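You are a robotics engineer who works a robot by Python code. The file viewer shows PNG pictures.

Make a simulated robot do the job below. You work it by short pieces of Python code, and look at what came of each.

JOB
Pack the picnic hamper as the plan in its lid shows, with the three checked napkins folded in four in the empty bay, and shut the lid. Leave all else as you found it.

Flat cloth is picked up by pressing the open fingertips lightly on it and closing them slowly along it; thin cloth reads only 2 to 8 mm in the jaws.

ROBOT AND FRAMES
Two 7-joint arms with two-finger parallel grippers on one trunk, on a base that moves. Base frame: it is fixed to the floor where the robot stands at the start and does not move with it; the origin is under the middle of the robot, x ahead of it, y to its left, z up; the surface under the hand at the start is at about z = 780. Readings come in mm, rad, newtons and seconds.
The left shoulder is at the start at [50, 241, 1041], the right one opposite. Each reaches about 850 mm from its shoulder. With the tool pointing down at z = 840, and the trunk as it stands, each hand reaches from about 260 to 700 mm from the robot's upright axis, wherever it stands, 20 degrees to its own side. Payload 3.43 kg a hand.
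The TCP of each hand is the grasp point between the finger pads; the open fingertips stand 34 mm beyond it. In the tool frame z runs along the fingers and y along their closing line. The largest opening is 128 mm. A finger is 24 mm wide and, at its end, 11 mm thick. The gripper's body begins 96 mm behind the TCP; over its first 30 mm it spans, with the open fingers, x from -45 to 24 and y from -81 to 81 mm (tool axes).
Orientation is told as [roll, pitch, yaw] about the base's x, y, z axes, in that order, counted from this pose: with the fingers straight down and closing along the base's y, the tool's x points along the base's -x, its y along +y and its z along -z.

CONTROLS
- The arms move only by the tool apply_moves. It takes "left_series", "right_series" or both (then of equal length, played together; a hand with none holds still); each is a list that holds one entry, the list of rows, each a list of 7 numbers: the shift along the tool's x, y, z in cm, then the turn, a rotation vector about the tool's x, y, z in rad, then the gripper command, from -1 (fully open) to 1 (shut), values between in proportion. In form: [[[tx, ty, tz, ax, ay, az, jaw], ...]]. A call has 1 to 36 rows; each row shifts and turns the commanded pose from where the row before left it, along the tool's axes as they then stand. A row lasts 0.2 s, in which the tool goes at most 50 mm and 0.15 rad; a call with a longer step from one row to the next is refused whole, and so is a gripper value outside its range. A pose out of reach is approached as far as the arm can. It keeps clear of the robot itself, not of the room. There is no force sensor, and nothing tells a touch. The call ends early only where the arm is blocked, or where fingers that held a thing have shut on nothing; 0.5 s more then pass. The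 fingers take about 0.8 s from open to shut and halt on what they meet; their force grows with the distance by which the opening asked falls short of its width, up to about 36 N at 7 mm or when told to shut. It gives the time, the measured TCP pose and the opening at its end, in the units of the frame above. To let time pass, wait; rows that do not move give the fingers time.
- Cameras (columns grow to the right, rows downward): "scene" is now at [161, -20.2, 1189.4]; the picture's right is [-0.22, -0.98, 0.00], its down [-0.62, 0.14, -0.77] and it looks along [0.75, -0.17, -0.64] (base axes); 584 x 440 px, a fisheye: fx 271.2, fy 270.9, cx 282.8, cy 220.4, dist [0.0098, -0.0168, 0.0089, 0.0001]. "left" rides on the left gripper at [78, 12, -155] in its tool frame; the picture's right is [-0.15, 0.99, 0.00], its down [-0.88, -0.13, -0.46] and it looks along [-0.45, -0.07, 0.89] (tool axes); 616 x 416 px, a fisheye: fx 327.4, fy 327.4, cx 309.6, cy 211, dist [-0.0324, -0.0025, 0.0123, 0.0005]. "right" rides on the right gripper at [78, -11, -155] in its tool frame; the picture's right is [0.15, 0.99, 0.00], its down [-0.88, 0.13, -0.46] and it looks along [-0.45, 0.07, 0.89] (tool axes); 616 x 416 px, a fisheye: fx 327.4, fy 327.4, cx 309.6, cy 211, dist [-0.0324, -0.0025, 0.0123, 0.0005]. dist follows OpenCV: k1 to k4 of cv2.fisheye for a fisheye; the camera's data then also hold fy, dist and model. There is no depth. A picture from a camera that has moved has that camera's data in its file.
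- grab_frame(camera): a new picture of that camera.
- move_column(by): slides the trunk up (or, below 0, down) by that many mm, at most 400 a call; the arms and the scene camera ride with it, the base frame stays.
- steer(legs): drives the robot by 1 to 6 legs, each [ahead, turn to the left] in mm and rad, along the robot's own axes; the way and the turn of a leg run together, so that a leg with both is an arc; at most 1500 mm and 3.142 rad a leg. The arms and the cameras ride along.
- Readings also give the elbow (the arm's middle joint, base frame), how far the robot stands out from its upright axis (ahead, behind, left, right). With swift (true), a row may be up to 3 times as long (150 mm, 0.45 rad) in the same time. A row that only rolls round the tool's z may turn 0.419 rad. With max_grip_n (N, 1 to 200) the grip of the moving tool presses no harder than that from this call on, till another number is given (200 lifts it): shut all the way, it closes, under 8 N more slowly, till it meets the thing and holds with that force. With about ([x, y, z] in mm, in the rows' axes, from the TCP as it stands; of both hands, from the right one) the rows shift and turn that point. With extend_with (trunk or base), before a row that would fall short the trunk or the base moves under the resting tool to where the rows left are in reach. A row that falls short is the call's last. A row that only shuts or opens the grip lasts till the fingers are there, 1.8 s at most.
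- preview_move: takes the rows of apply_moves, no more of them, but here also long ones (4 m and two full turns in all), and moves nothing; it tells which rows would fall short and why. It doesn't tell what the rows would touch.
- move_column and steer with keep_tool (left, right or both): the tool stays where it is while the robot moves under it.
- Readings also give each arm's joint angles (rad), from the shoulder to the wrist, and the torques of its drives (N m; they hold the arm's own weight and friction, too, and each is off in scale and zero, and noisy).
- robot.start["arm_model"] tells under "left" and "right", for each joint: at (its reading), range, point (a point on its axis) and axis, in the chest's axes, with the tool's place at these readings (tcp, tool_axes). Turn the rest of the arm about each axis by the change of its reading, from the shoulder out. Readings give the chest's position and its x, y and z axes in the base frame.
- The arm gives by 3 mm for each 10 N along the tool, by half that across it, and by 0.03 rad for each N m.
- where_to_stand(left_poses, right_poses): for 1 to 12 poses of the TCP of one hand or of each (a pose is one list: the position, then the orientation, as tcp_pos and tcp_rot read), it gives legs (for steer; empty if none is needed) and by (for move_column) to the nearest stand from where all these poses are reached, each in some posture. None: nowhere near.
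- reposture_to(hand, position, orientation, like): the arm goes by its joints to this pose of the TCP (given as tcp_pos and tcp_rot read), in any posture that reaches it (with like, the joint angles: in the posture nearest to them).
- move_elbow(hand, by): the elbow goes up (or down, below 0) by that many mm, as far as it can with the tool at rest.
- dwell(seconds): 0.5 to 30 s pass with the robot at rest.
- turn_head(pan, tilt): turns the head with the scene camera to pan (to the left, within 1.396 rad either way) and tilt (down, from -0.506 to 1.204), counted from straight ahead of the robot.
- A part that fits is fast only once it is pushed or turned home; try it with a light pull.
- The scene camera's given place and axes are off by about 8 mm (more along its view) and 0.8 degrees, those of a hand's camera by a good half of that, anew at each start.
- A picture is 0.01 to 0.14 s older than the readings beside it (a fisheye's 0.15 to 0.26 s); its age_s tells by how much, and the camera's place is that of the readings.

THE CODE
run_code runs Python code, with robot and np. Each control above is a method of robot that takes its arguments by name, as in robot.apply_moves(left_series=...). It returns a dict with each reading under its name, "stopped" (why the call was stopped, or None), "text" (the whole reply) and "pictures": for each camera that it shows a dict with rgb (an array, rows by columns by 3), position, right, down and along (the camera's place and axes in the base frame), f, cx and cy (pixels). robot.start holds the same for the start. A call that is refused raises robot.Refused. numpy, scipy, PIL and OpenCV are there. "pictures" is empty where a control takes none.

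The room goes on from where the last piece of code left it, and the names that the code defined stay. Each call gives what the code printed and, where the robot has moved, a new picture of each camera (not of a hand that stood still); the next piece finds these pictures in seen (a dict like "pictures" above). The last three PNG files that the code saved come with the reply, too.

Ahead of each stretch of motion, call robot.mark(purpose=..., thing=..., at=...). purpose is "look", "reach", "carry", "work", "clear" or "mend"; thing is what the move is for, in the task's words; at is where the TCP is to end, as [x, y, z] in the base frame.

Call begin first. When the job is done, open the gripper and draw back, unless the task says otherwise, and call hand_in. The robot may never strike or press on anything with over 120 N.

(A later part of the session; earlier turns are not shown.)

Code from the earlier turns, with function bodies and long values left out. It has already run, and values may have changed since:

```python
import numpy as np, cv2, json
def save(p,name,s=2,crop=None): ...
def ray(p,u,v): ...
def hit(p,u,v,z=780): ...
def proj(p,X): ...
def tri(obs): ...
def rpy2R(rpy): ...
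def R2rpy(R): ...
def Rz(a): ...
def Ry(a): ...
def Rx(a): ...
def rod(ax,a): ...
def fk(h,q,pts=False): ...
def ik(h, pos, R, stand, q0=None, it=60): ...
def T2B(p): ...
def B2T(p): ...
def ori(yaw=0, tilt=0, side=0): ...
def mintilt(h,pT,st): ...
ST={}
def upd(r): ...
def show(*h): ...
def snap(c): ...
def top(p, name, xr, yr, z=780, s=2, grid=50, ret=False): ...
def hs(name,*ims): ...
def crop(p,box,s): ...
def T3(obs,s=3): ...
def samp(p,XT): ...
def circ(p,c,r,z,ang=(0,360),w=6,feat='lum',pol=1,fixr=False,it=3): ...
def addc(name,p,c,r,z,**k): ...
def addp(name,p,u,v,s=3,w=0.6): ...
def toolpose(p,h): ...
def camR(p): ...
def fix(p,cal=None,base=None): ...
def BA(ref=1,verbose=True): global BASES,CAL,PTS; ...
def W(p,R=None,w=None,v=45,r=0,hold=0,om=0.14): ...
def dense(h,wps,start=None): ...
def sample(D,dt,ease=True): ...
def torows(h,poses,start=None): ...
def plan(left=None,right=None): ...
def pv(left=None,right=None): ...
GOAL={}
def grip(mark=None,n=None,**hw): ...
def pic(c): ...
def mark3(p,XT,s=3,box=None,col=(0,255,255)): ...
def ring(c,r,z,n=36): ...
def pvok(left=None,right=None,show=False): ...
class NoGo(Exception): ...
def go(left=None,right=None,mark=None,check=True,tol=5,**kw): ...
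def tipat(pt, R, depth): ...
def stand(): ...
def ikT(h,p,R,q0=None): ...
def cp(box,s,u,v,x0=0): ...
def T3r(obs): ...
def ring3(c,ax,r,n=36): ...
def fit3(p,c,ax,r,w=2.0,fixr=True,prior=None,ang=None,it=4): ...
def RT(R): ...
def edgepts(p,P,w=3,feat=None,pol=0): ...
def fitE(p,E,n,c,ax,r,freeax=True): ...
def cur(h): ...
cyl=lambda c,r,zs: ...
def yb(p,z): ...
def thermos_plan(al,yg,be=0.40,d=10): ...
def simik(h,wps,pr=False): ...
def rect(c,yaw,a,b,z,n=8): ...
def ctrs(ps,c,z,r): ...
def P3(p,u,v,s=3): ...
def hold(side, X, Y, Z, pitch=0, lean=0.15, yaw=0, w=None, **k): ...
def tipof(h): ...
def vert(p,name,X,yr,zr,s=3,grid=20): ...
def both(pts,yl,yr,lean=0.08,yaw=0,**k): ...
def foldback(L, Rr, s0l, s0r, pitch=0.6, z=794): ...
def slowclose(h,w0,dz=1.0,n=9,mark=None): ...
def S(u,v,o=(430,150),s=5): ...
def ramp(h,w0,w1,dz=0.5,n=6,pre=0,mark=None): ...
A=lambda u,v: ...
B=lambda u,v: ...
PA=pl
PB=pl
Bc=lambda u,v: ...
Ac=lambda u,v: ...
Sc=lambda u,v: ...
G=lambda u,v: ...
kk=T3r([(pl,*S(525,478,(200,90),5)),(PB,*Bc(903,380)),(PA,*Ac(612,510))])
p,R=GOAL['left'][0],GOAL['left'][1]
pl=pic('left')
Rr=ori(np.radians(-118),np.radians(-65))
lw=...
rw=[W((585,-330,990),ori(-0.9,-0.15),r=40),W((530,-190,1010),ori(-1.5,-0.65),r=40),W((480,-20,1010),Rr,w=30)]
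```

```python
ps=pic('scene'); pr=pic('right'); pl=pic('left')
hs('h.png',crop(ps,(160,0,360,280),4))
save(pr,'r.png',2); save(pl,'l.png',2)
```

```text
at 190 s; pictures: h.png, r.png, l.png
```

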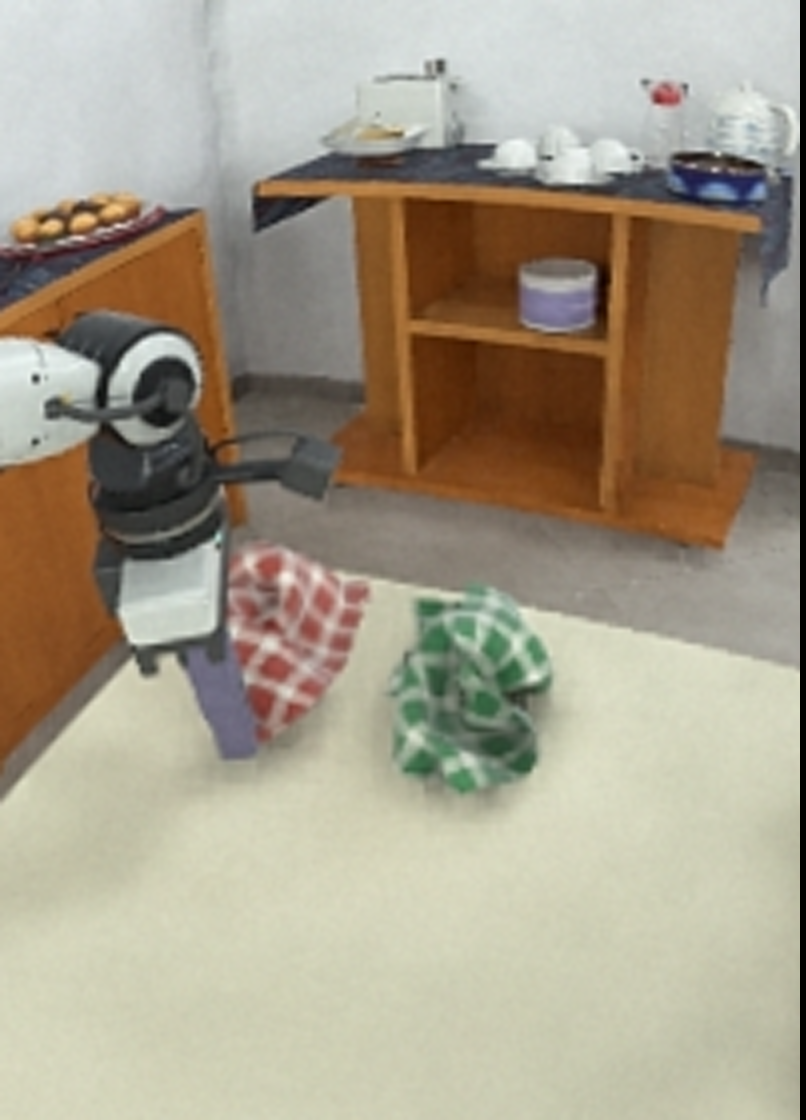

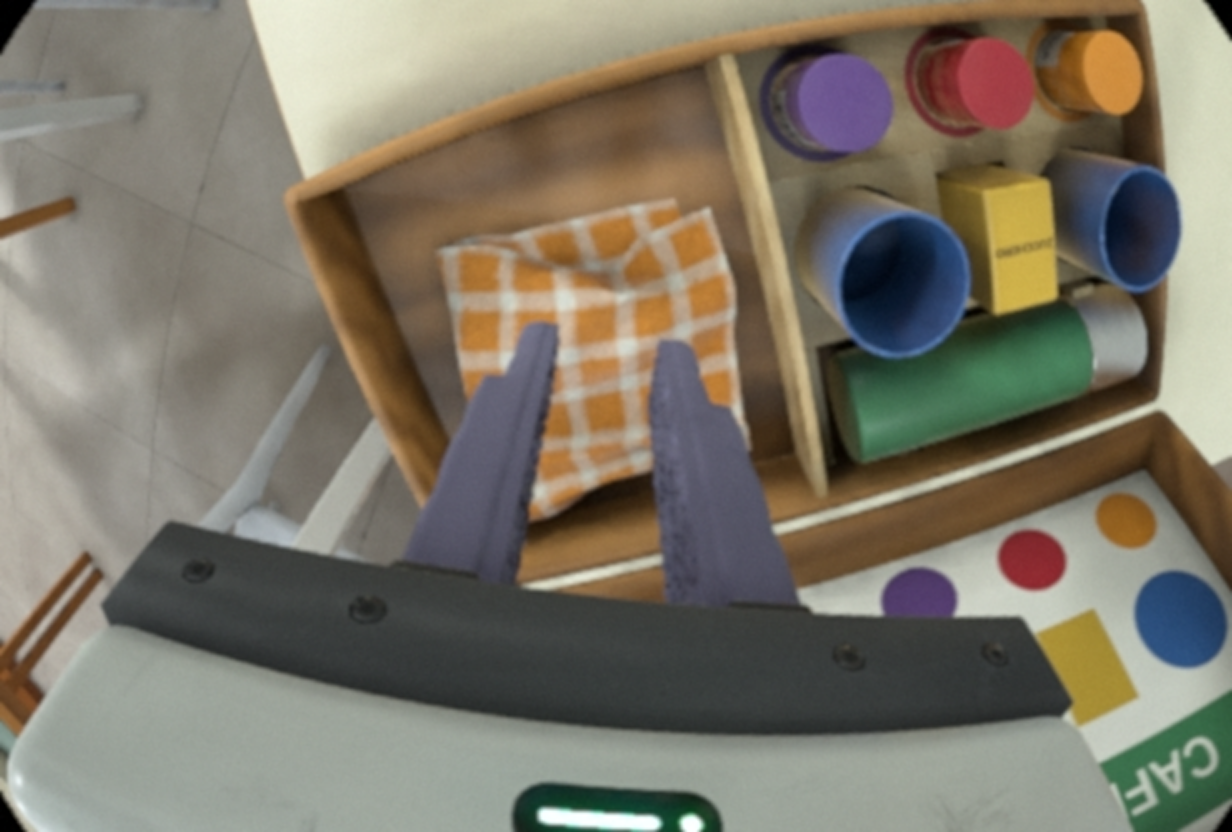

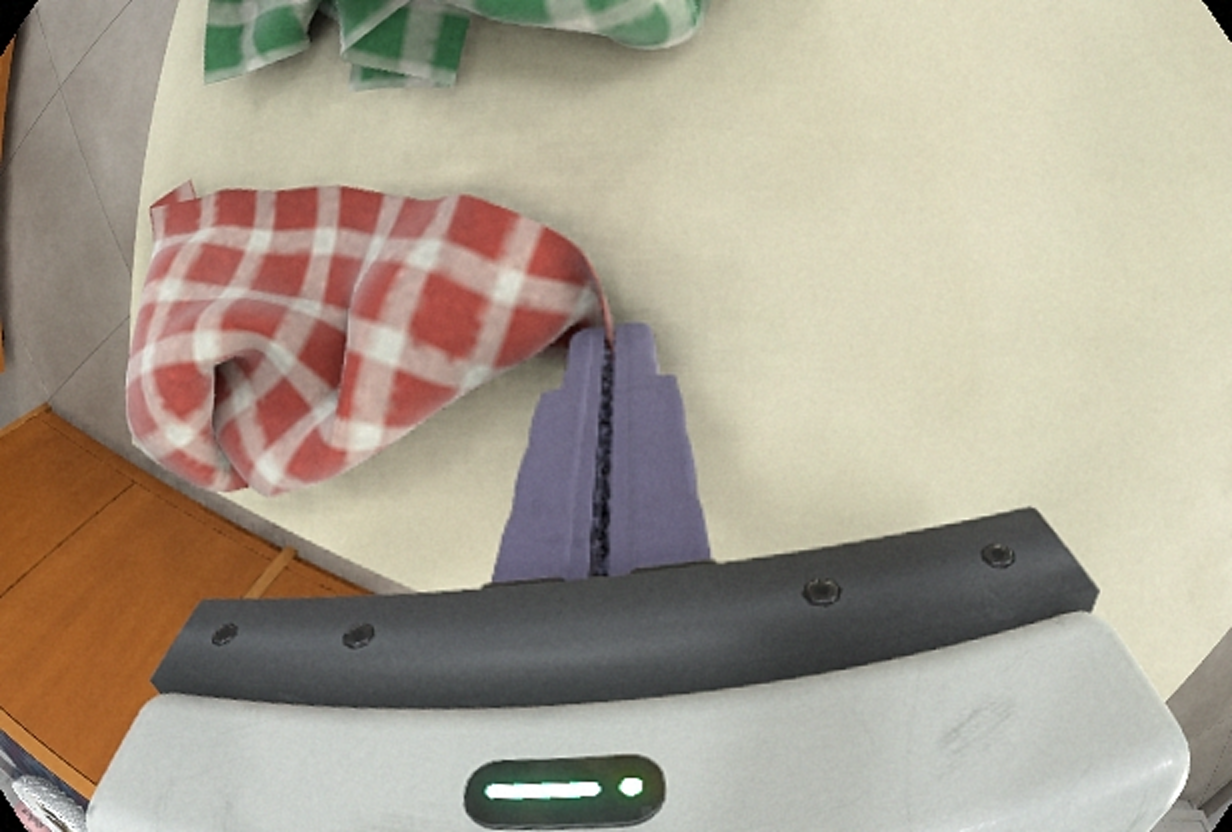

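```python
rw=[W((590,-330,990),ori(-0.9,-0.15),r=40),W((560,-170,1010),ori(-1.5,-0.6),r=40),W((530,0,1000),Rr,w=30)]
print(simik('left',lw),simik('right',rw))
go(left=lw,right=rw,mark=('work','red napkin'))
show()
```

```text
(np.float64(0.2), array([0.68, 0.92, 0.6 , 1.05, 1.52, 0.12, 2.18])) (np.float64(0.1), array([1.04, 1.34, 0.82, 0.07, 0.48, 0.21, 0.98]))
left at [ 560.46  229.65 1195.5 ] err [ 0.46 -0.35  0.5 ] rot err [0. 0. 0.] w 1.6 q [ 2.28  0.52 -1.7   1.1  -0.95  1.89 -0.69] t 193.6
right at [ 531.31    0.55 1000.6 ] err [1.31 0.55 0.6 ] rot err [-0.2  0.2  0. ] w 29.6 q [ 1.59  1.05 -1.6   2.43 -2.34  0.62  0.88] t 193.6
left T [ 560.46  229.65 1195.5 ] z [ 0.06 -0.19 -0.98] y [-0.95 -0.32 -0.  ] w 1.6 q [2.285, 0.517, -1.705, 1.101, -0.953, 1.89, -0.686] elb [ 305.47  384.57 1283.  ]
right T [ 531.31    0.55 1000.6 ] z [ 0.42  0.8  -0.43] y [ 0.88 -0.47 -0.  ] w 29.6 q [1.593, 1.047, -1.599, 2.433, -2.34, 0.616, 0.881] elb [ 403.84 -487.3  1105.  ]
stop None t 193.6 robot [108.7, -8.8, 0.343] chest [109.0, -8.9, 1101.8]
at 194 s; pictures: scene, right, left
```

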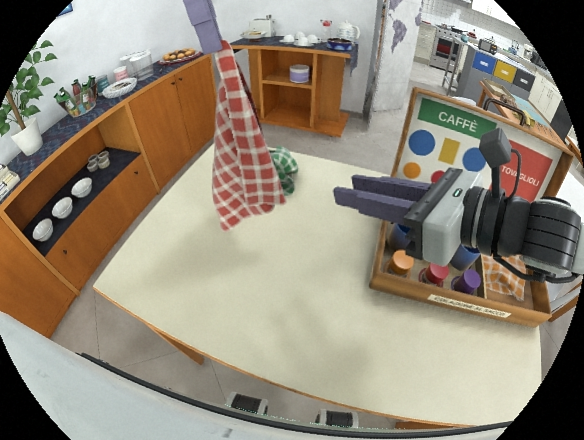

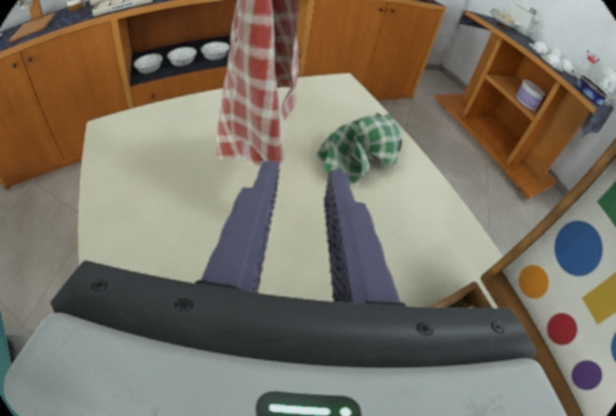

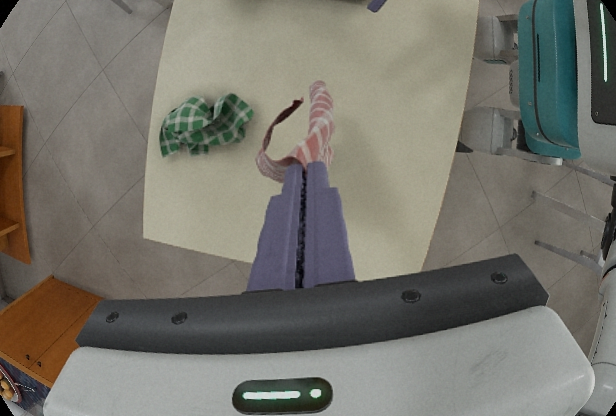

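```python
ps=pic('scene'); pr=pic('right'); pl=pic('left')
hs('h.png',crop(ps,(180,20,320,250),5))
hs('r.png',crop(pr,(190,0,340,190),6)); hs('l.png',crop(pl,(230,60,370,200),7))
```

```text
at 198 s; pictures: h.png, r.png, l.png
```

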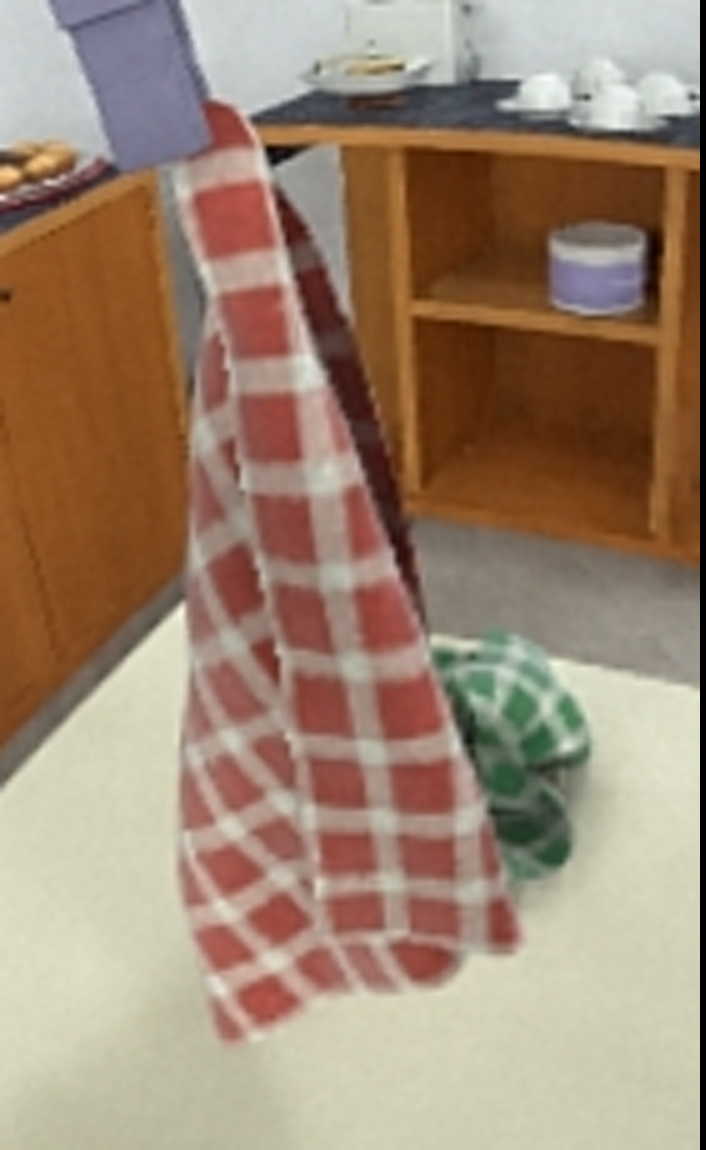

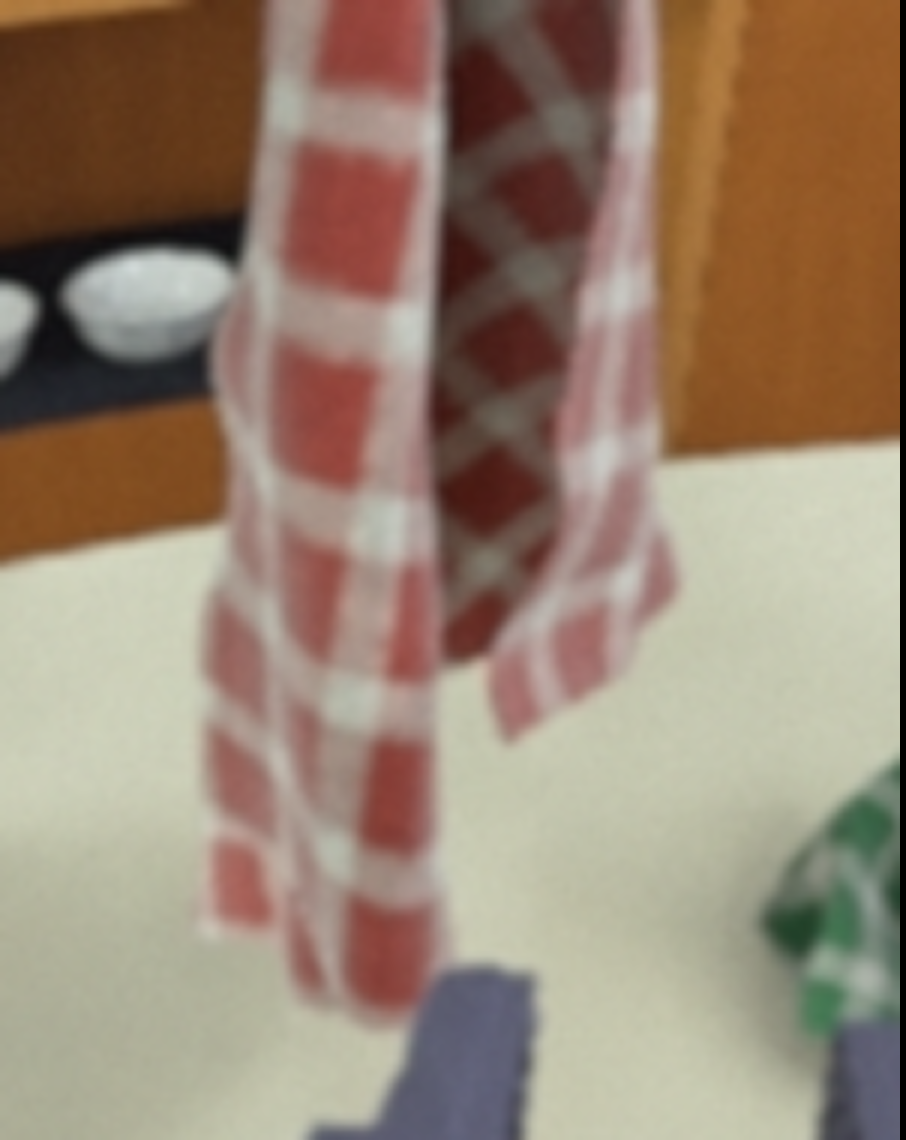

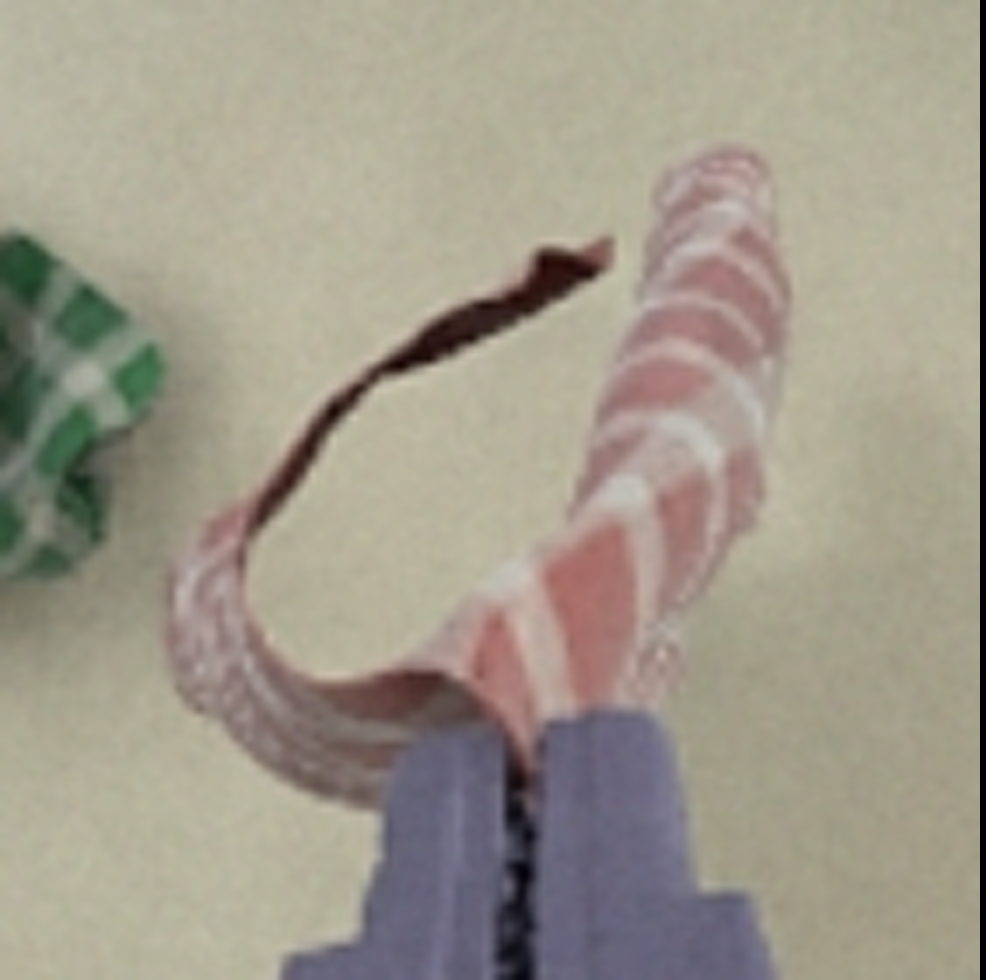

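```python
Sx=lambda u,v:S(u,v,(180,20),5); Rx_=lambda u,v:S(u,v,(190,0),6); Lx=lambda u,v:S(u,v,(230,60),7)
print('E',T3r([(pr,*Rx_(510,742)),(pl,*Lx(612,240))]))
print('E edge',T3r([(pr,*Rx_(488,680)),(pl,*Lx(605,268))]))
print('far fold bottom',T3r([(pr,*Rx_(680,580)),(pl,*Lx(215,520))]))
print('near fold bottom',T3r([(pr,*Rx_(385,1025)),(ps,*Sx(517,950))]),T3r([(pl,*Lx(725,150)),(ps,*Sx(517,950))]))
print('lowest',T3r([(pr,*Rx_(207,937)),(ps,*Sx(228,1043))]))
print('near corner',T3r([(pr,*Rx_(215,845)),(ps,*Sx(322,935))]))
for z in (900,930):
    print(z,[B2T(hit(pl,*Lx(u,v),z)).round() if False else hit(pl,*Lx(u,v),z).round() for u,v in((612,240),(540,252),(380,375),(250,520),(725,150),(655,200),(775,200))])
print(tipof('left'))
```

```text
E (array([574.37, 150.03, 934.7 ]), [2.8, 2.8])
E edge (array([573.41, 156.53, 943.3 ]), [1.7, 1.7])
far fold bottom (array([640.28, 217.53, 914.07]), [0.9, 0.9])
near fold bottom (array([547.87, 123.26, 902.72]), [1.2, 1.2]) (array([553.66, 125.49, 897.86]), [0.3, 0.3])
lowest (array([545.16, 254.16, 803.73]), [0.6, 0.6])
near corner (array([537.07, 192.42, 892.17]), [4.2, 4.2])
900 [array([535., 253., 900.]), array([547., 261., 900.]), array([568., 296., 900.]), array([583., 333., 900.]), array([521., 227., 900.]), array([530., 242., 900.]), array([507., 233., 900.])]
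930 [array([534., 255., 930.]), array([545., 262., 930.]), array([565., 295., 930.]), array([578., 330., 930.]), array([520., 231., 930.]), array([529., 245., 930.]), array([508., 236., 930.])]
[ 562.64  223.29 1162.17]
at 198 s; pictures: none, as the robot has not moved
```

```python
go(left=[W((580,225,1195),ori(1.38,-0.2),v=8,om=0.06)],mark=('work','red napkin'))
```

```text
left at [ 579.89  225.33 1194.2 ] err [-0.11  0.33 -0.8 ] rot err [-0.2  0.2  0.1] w 1.2 q [ 2.22  0.36 -1.71  0.82 -0.95  2.01 -1.31] t 200.9
at 201 s; pictures: scene, left
```

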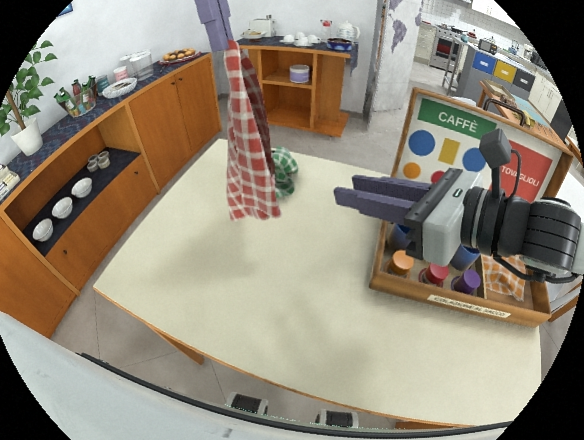

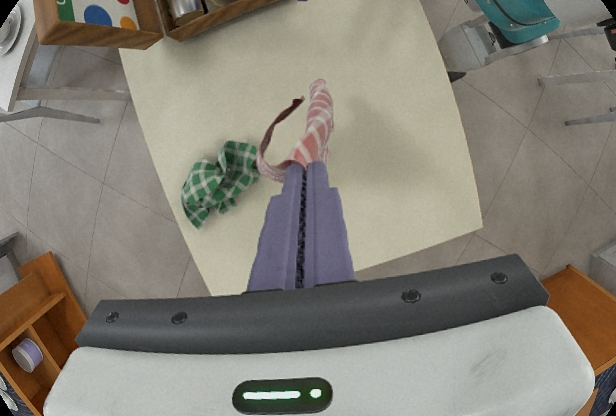

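```python
ps=pic('scene'); pr=pic('right'); pl=pic('left')
hs('h.png',crop(ps,(180,20,320,250),5))
hs('r.png',crop(pr,(190,0,340,190),6)); hs('l.png',crop(pl,(230,60,370,200),7))
```

```text
at 202 s; pictures: h.png, r.png, l.png
```

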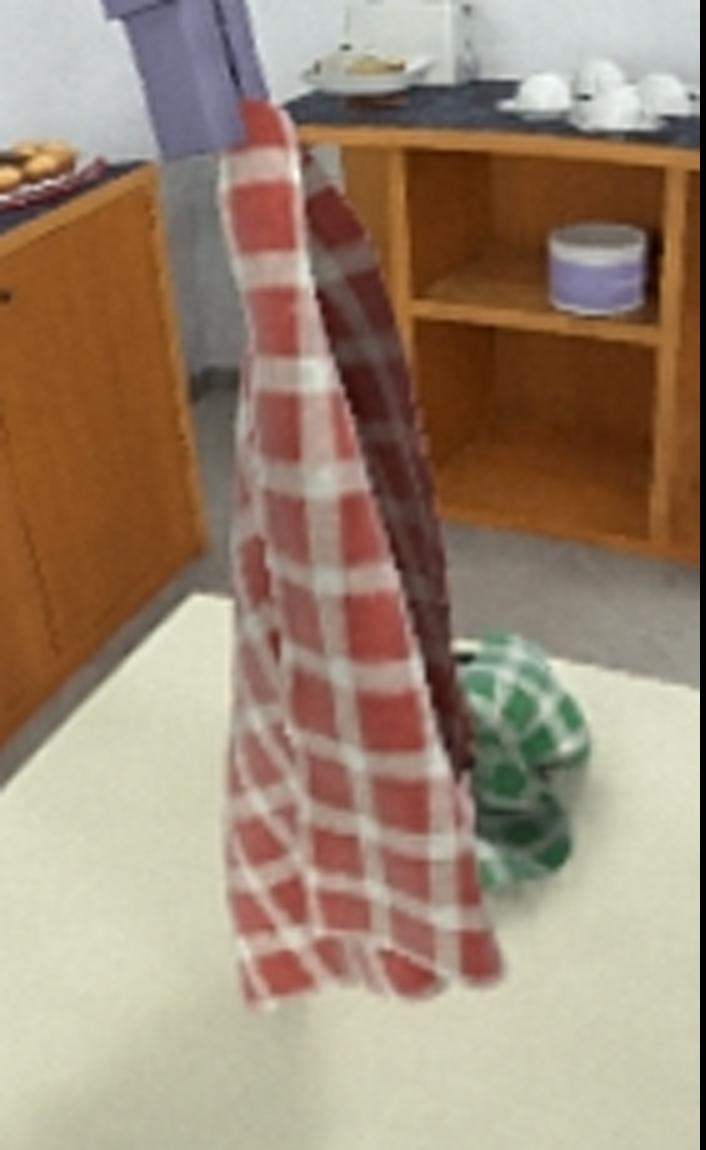

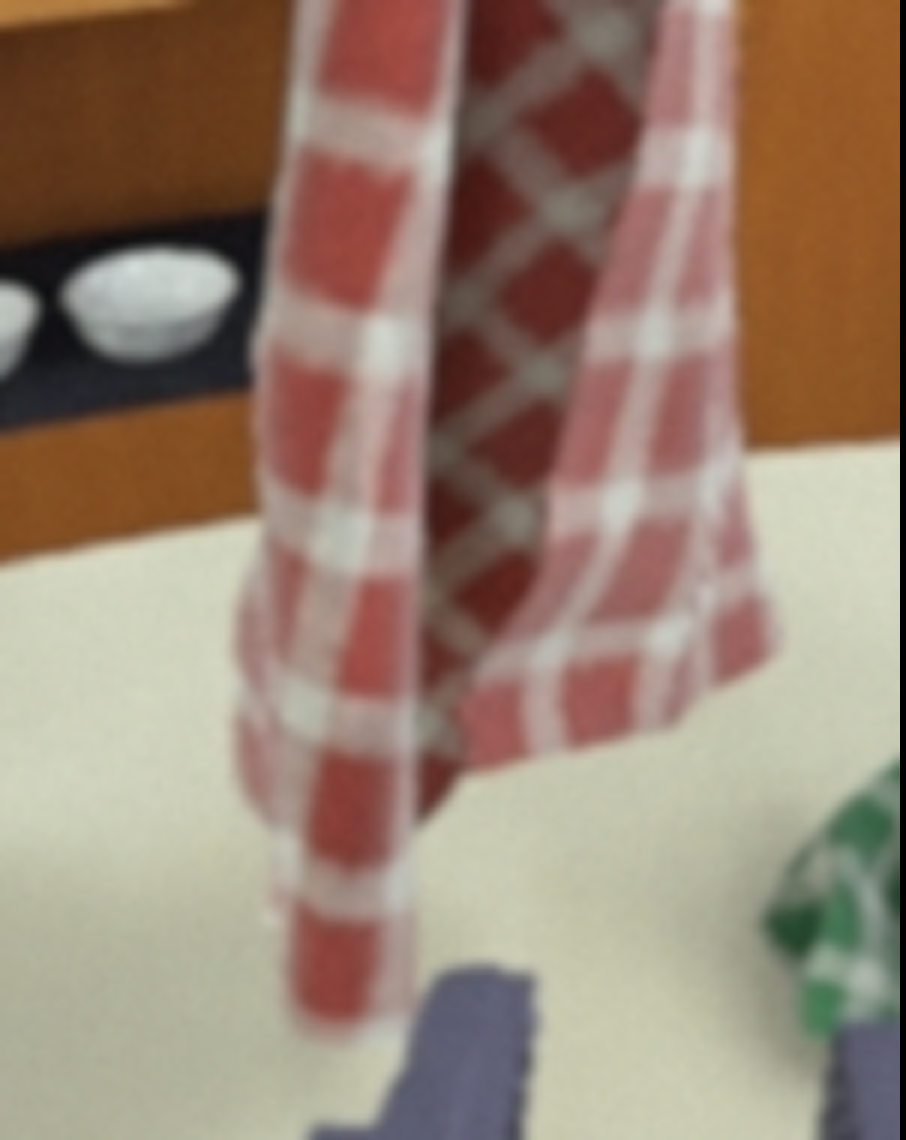

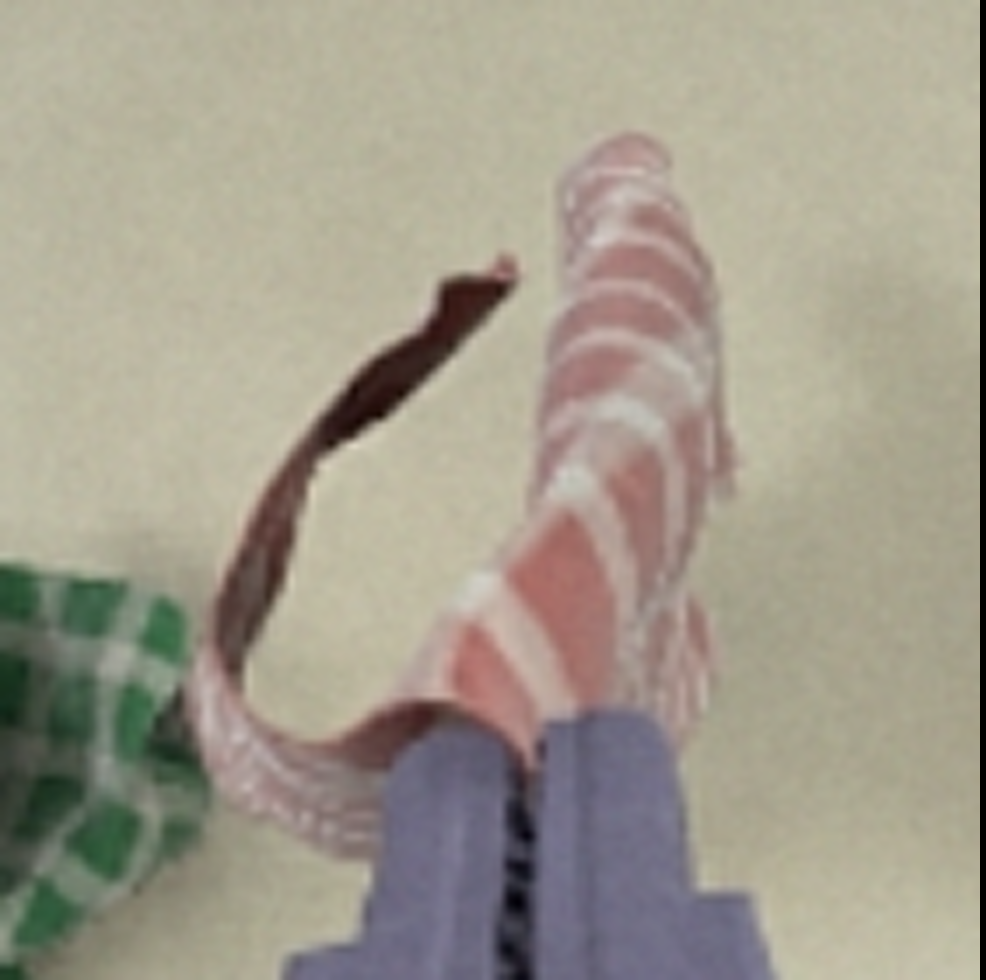

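```python
import time
ims=[]
for i in range(4):
    pl=pic('left'); ims.append(crop(pl,(240,65,350,190),3)); print(ST['time'])
pr=pic('right'); ps=pic('scene')
hs('l.png',*ims)
hs('r.png',crop(pr,(190,0,340,190),6)); hs('l2.png',crop(pl,(230,60,370,200),7))
```

```text
200.9
200.9
200.9
200.9
at 202 s; pictures: l.png, r.png, l2.png
```

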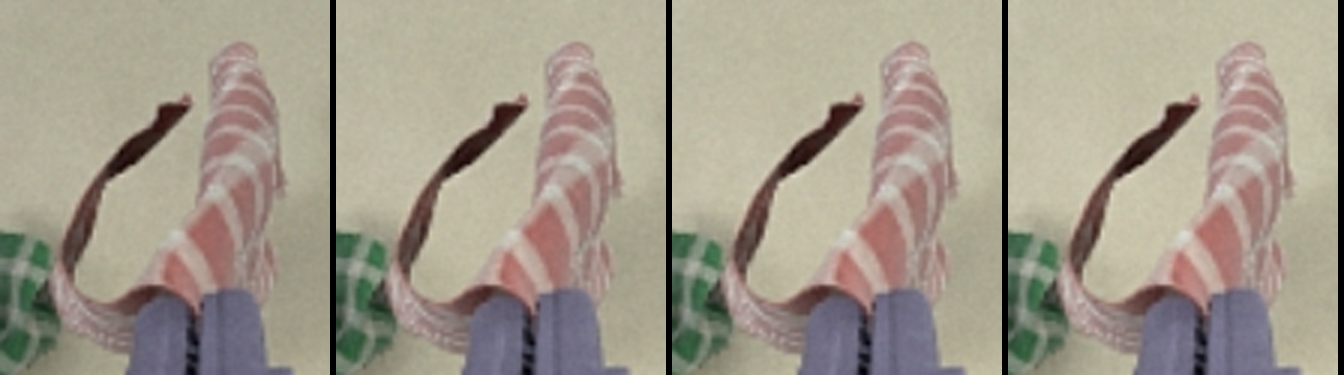

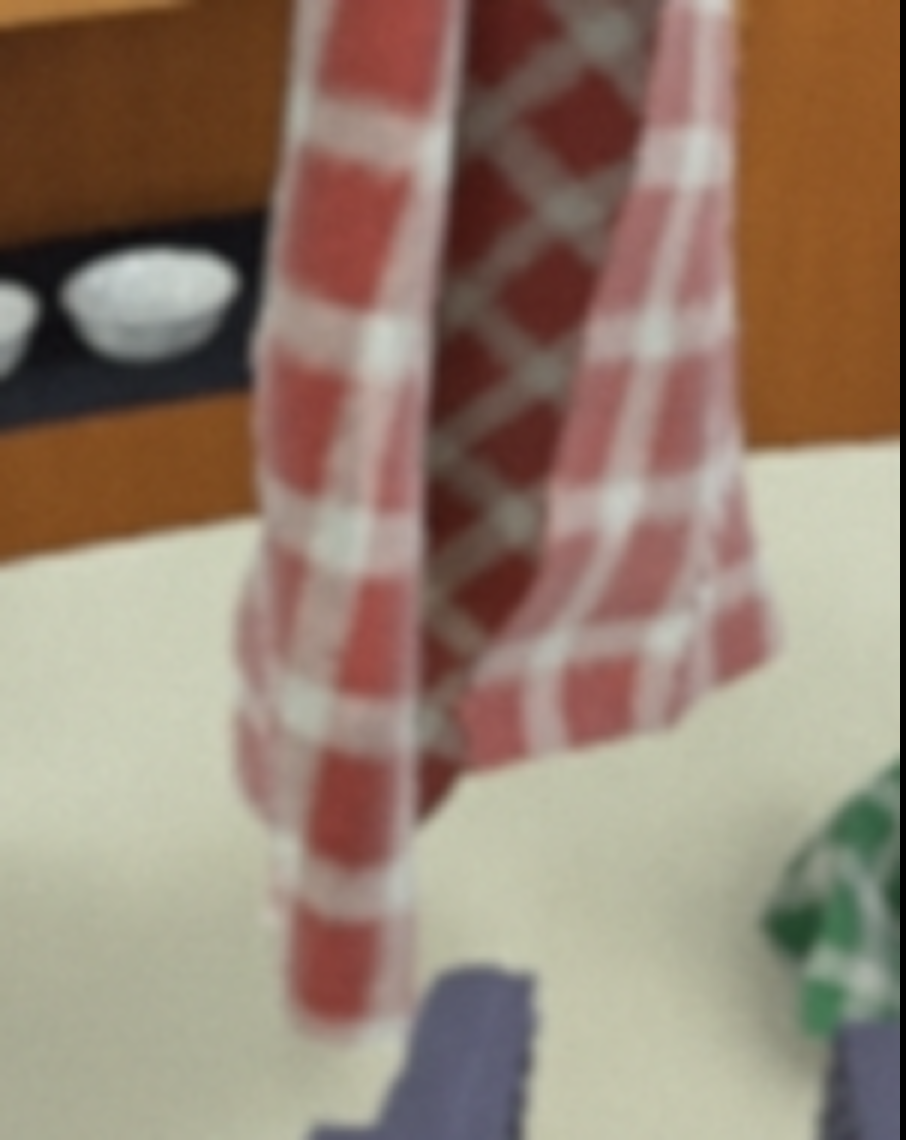

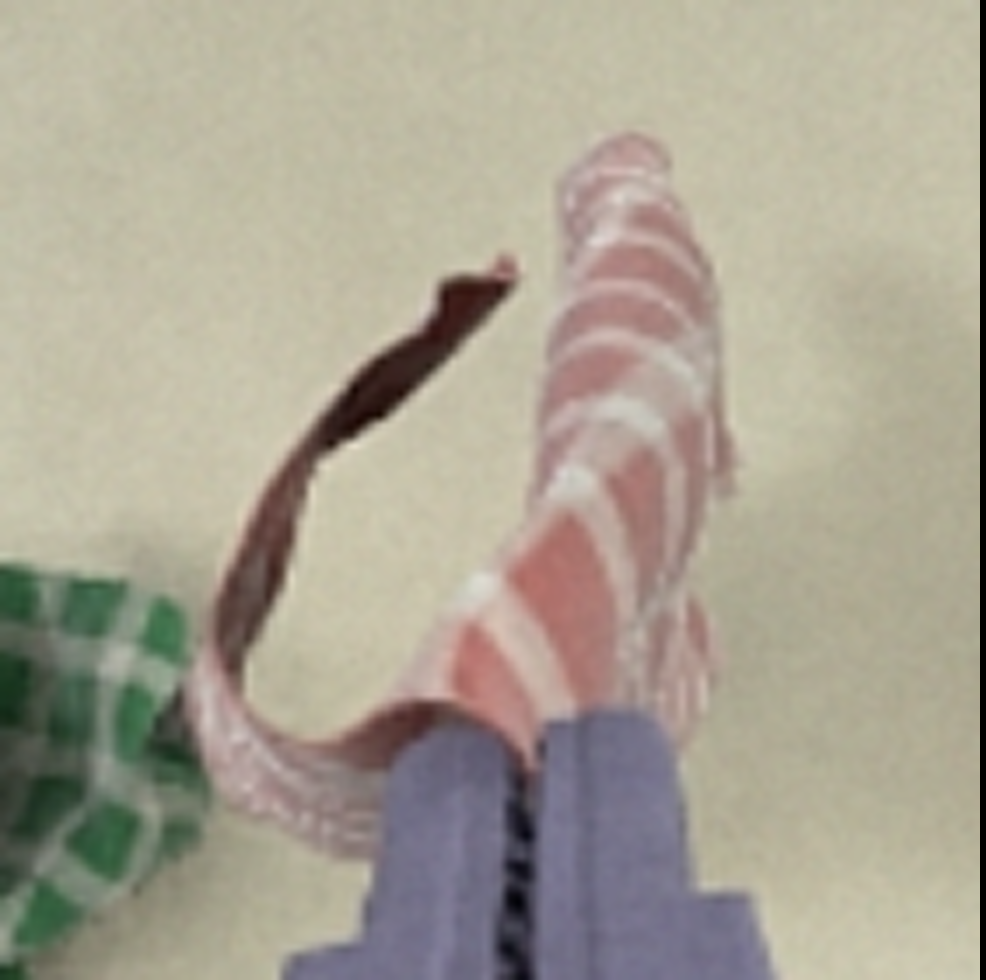

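```python
ims=[]
for i in range(4):
    upd(robot.dwell(seconds=0.5))
    pl=pic('left'); ims.append(crop(pl,(240,65,350,190),3)); print(ST['time'])
pr=pic('right'); ps=pic('scene')
hs('l.png',*ims)
hs('r.png',crop(pr,(190,0,340,190),6)); hs('l2.png',crop(pl,(230,60,370,200),7))
```

```text
202.1
202.6
203.2
203.7
at 204 s; pictures: scene, l.png, r.png, l2.png
```

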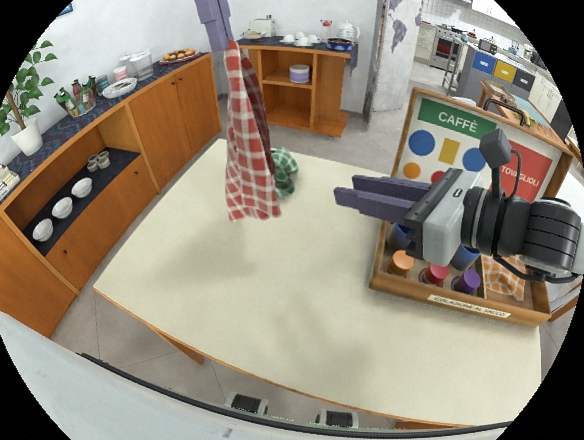

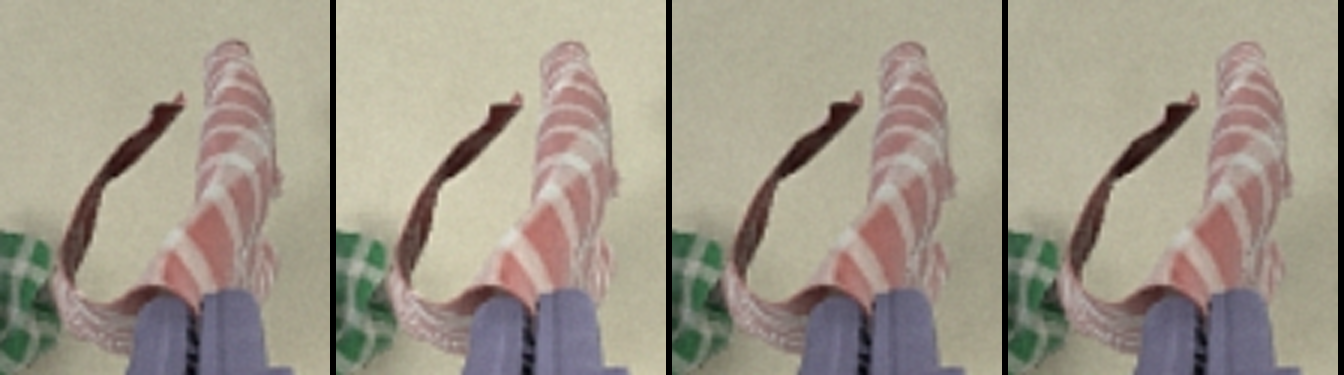

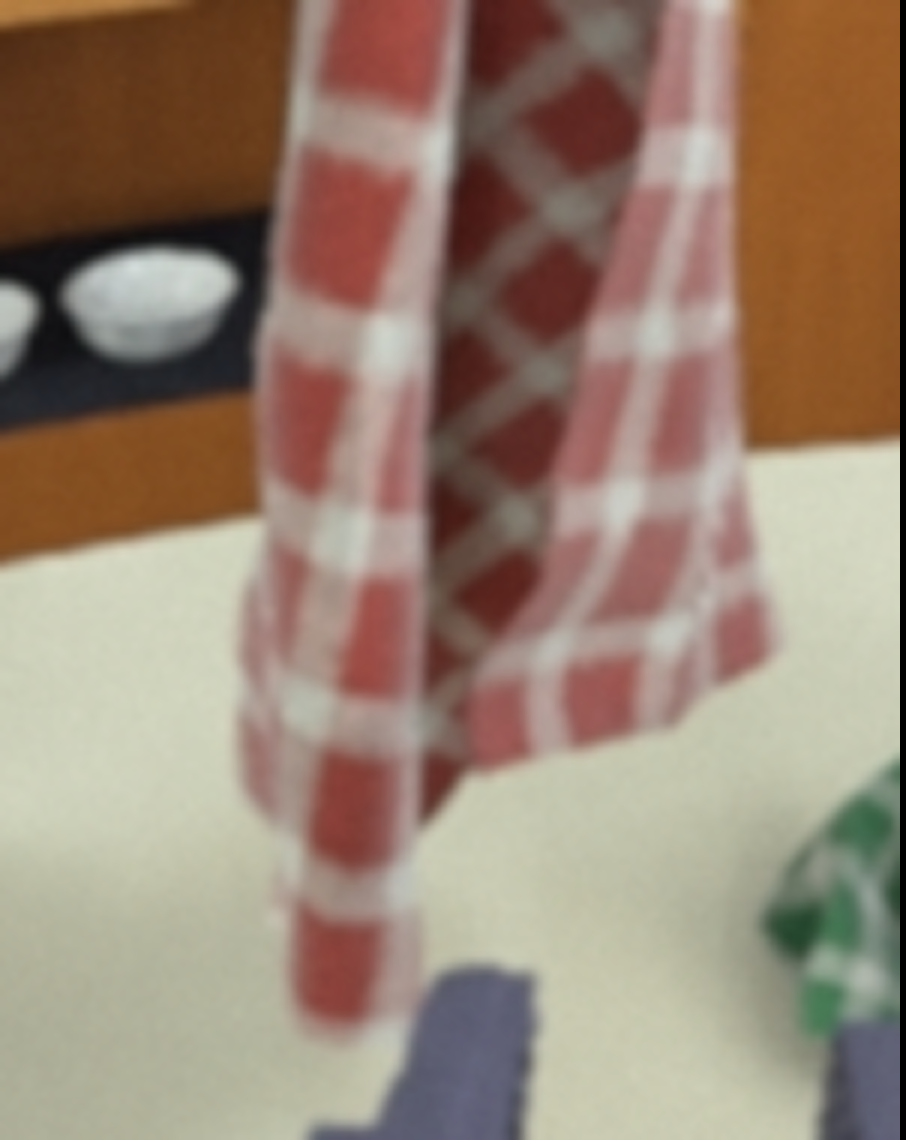

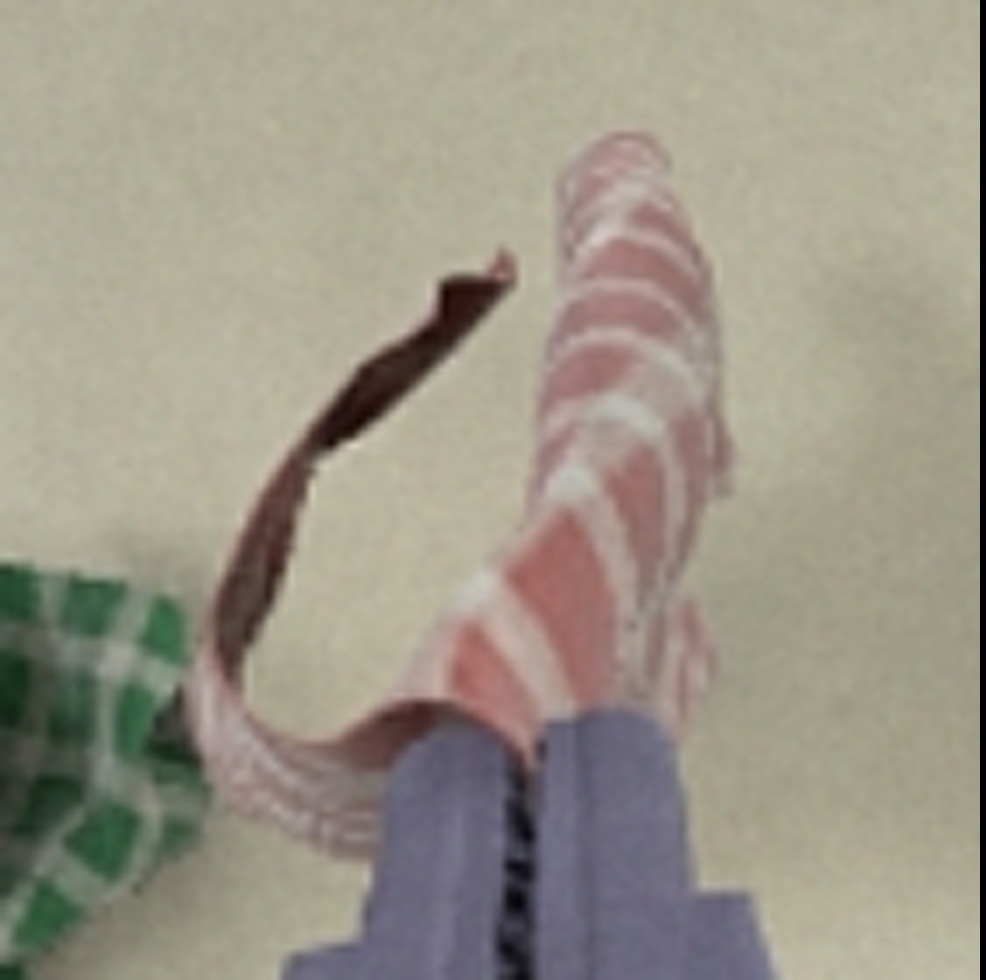

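```python
pts={'E':((474,774),(503,250)),'E bulge':((468,705),(516,280)),'edge2':((545,570),(440,285)),'edge3':((557,480),(432,322)),'far bottom':((780,645),(200,690)),'nf bottom':((345,1035),(630,133))}
for n,(a,b) in pts.items(): print(n,T3r([(pr,*Rx_(*a)),(pl,*Lx(*b))]))
for z in (930,945):
    print(z,'left cam',[B2T(hit(pl,*Lx(u,v),z)).round()[:2] for u,v in((503,250),(440,350),(320,460),(560,180),(555,290),(535,420),(630,133))])
print('right',[B2T(hit(pr,*Rx_(u,v),z)).round() for (u,v),z in(((474,774),935),((545,757),930),((670,728),925),((422,900),925),((422,780),945))])
print(B2T(pr['position']),B2T(pl['position']))
```

```text
E (array([569.42, 145.28, 932.54]), [0.0, 0.0])
E bulge (array([569.46, 152.08, 942.04]), [0.7, 0.7])
edge2 (array([580.88, 150.78, 967.72]), [0.1, 0.1])
edge3 (array([583.83, 157.31, 980.47]), [0.4, 0.4])
far bottom (array([659.77, 205.93, 901.86]), [1.2, 1.2])
nf bottom (array([539.78, 126.73, 897.95]), [1.7, 1.7])
930 left cam [array([570., 145.]), array([587., 159.]), array([615., 171.]), array([555., 136.]), array([563., 156.]), array([575., 178.]), array([540., 131.])]
945 left cam [array([569., 146.]), array([586., 160.]), array([614., 172.]), array([555., 137.]), array([563., 157.]), array([574., 178.]), array([540., 133.])]
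right [array([568., 142., 935.]), array([584., 149., 930.]), array([611., 157., 925.]), array([554., 126., 925.]), array([555., 132., 945.])]
[ 474.    -91.38 1136.3 ] [ 558.9   186.51 1364.92]
at 204 s; pictures: none, as the robot has not moved
```

```python
E=np.array([569.3,144.5,933]); Rr=ori(np.radians(-115),np.radians(-68)); M=RT(Rr)
at=lambda x,y,z: E-M@np.array([x,y,z],float)
rw=[W(at(-8,-21,85),Rr,w=32,v=25,r=10),W(at(-8,-20,52),Rr,v=10,r=3),W(at(-8,-12,40),Rr,v=5)]
print(simik('right',rw))
go(right=rw,mark=('reach','red napkin'))
pr=pic('right'); pl=pic('left')
hs('r.png',crop(pr,(220,60,400,250),5)); hs('l2.png',crop(pl,(230,40,370,200),6))
```

```text
(np.float64(0.1), array([1.4 , 1.06, 0.97, 0.11, 0.22, 1.4 , 2.02]))
right at [566.07 108.55 955.1 ] err [ 0.3   0.02 -0.3 ] rot err [ 0.1  0.1 -0.3] w 32.8 q [ 1.37  0.65 -1.56  2.12 -2.64  0.61  0.98] t 206.1
at 207 s; pictures: scene, right, r.png, l2.png
```

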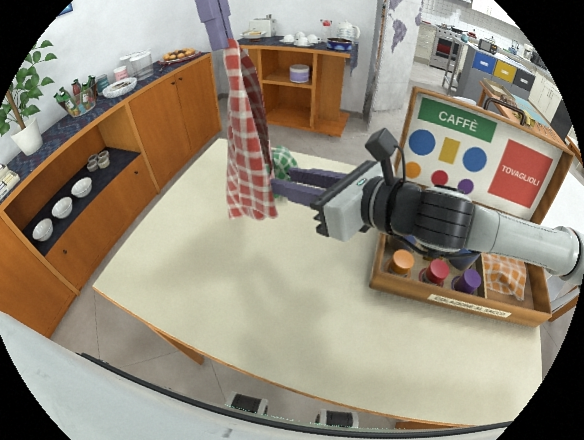

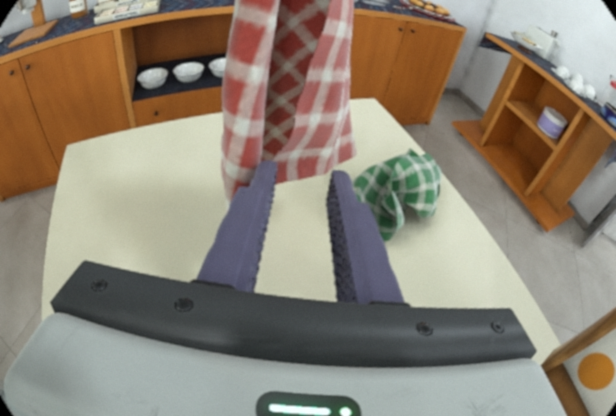

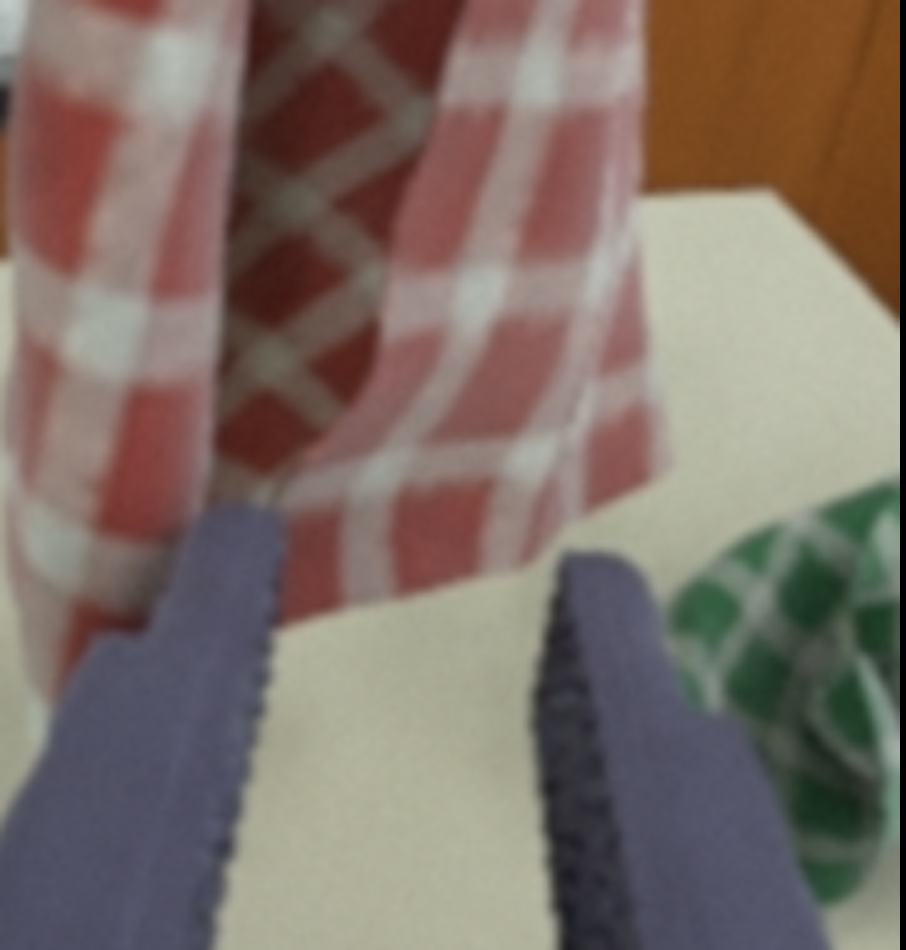

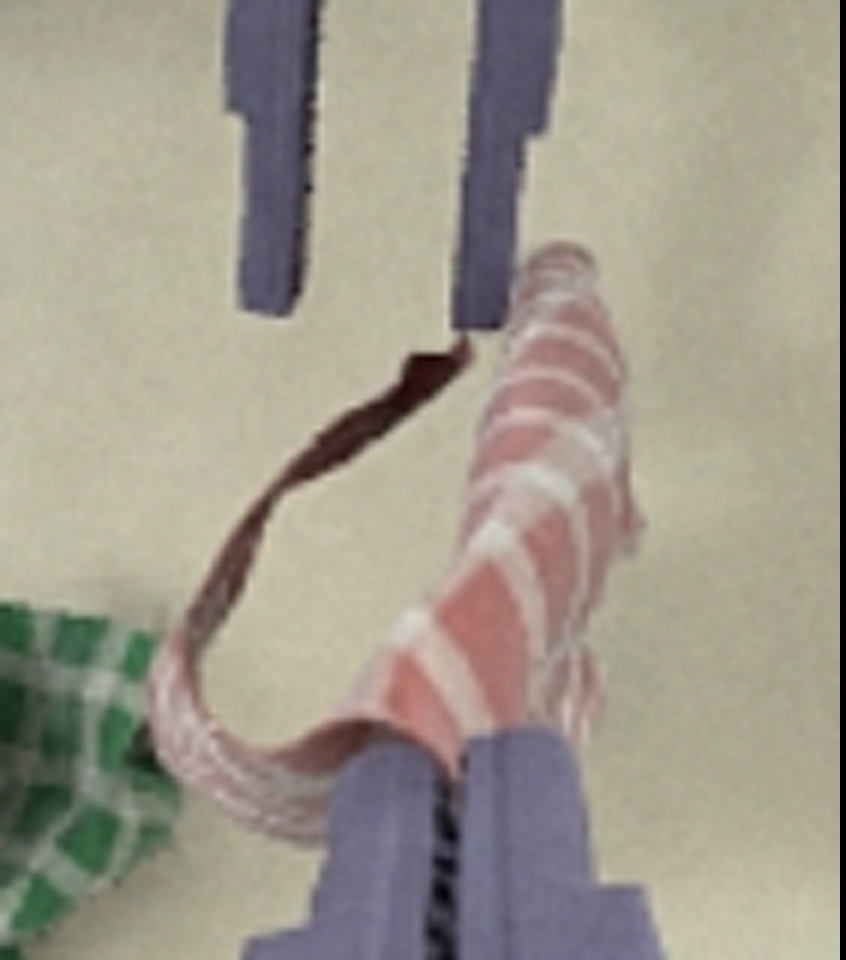

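```python
up=np.array([0,0,1.])
rw=[W(at(-8,-14,42)+28*up,Rr,v=12,r=6),W(at(-8,-13,15)+34*up,Rr,v=10,r=6),W(at(-8,-12,15),Rr,v=9)]
go(right=rw,mark=('reach','red napkin'))
pr=pic('right'); pl=pic('left')
hs('r.png',crop(pr,(220,60,400,250),5)); hs('l2.png',crop(pl,(230,40,370,200),6))
```

```text
right at [575.61 129.74 946.1 ] err [0.04 0.2  0.06] rot err [ 0.2  0.  -0.1] w 32.8 q [ 1.36  0.58 -1.57  2.04 -2.67  0.59  0.99] t 209.0
at 210 s; pictures: scene, right, r.png, l2.png
```

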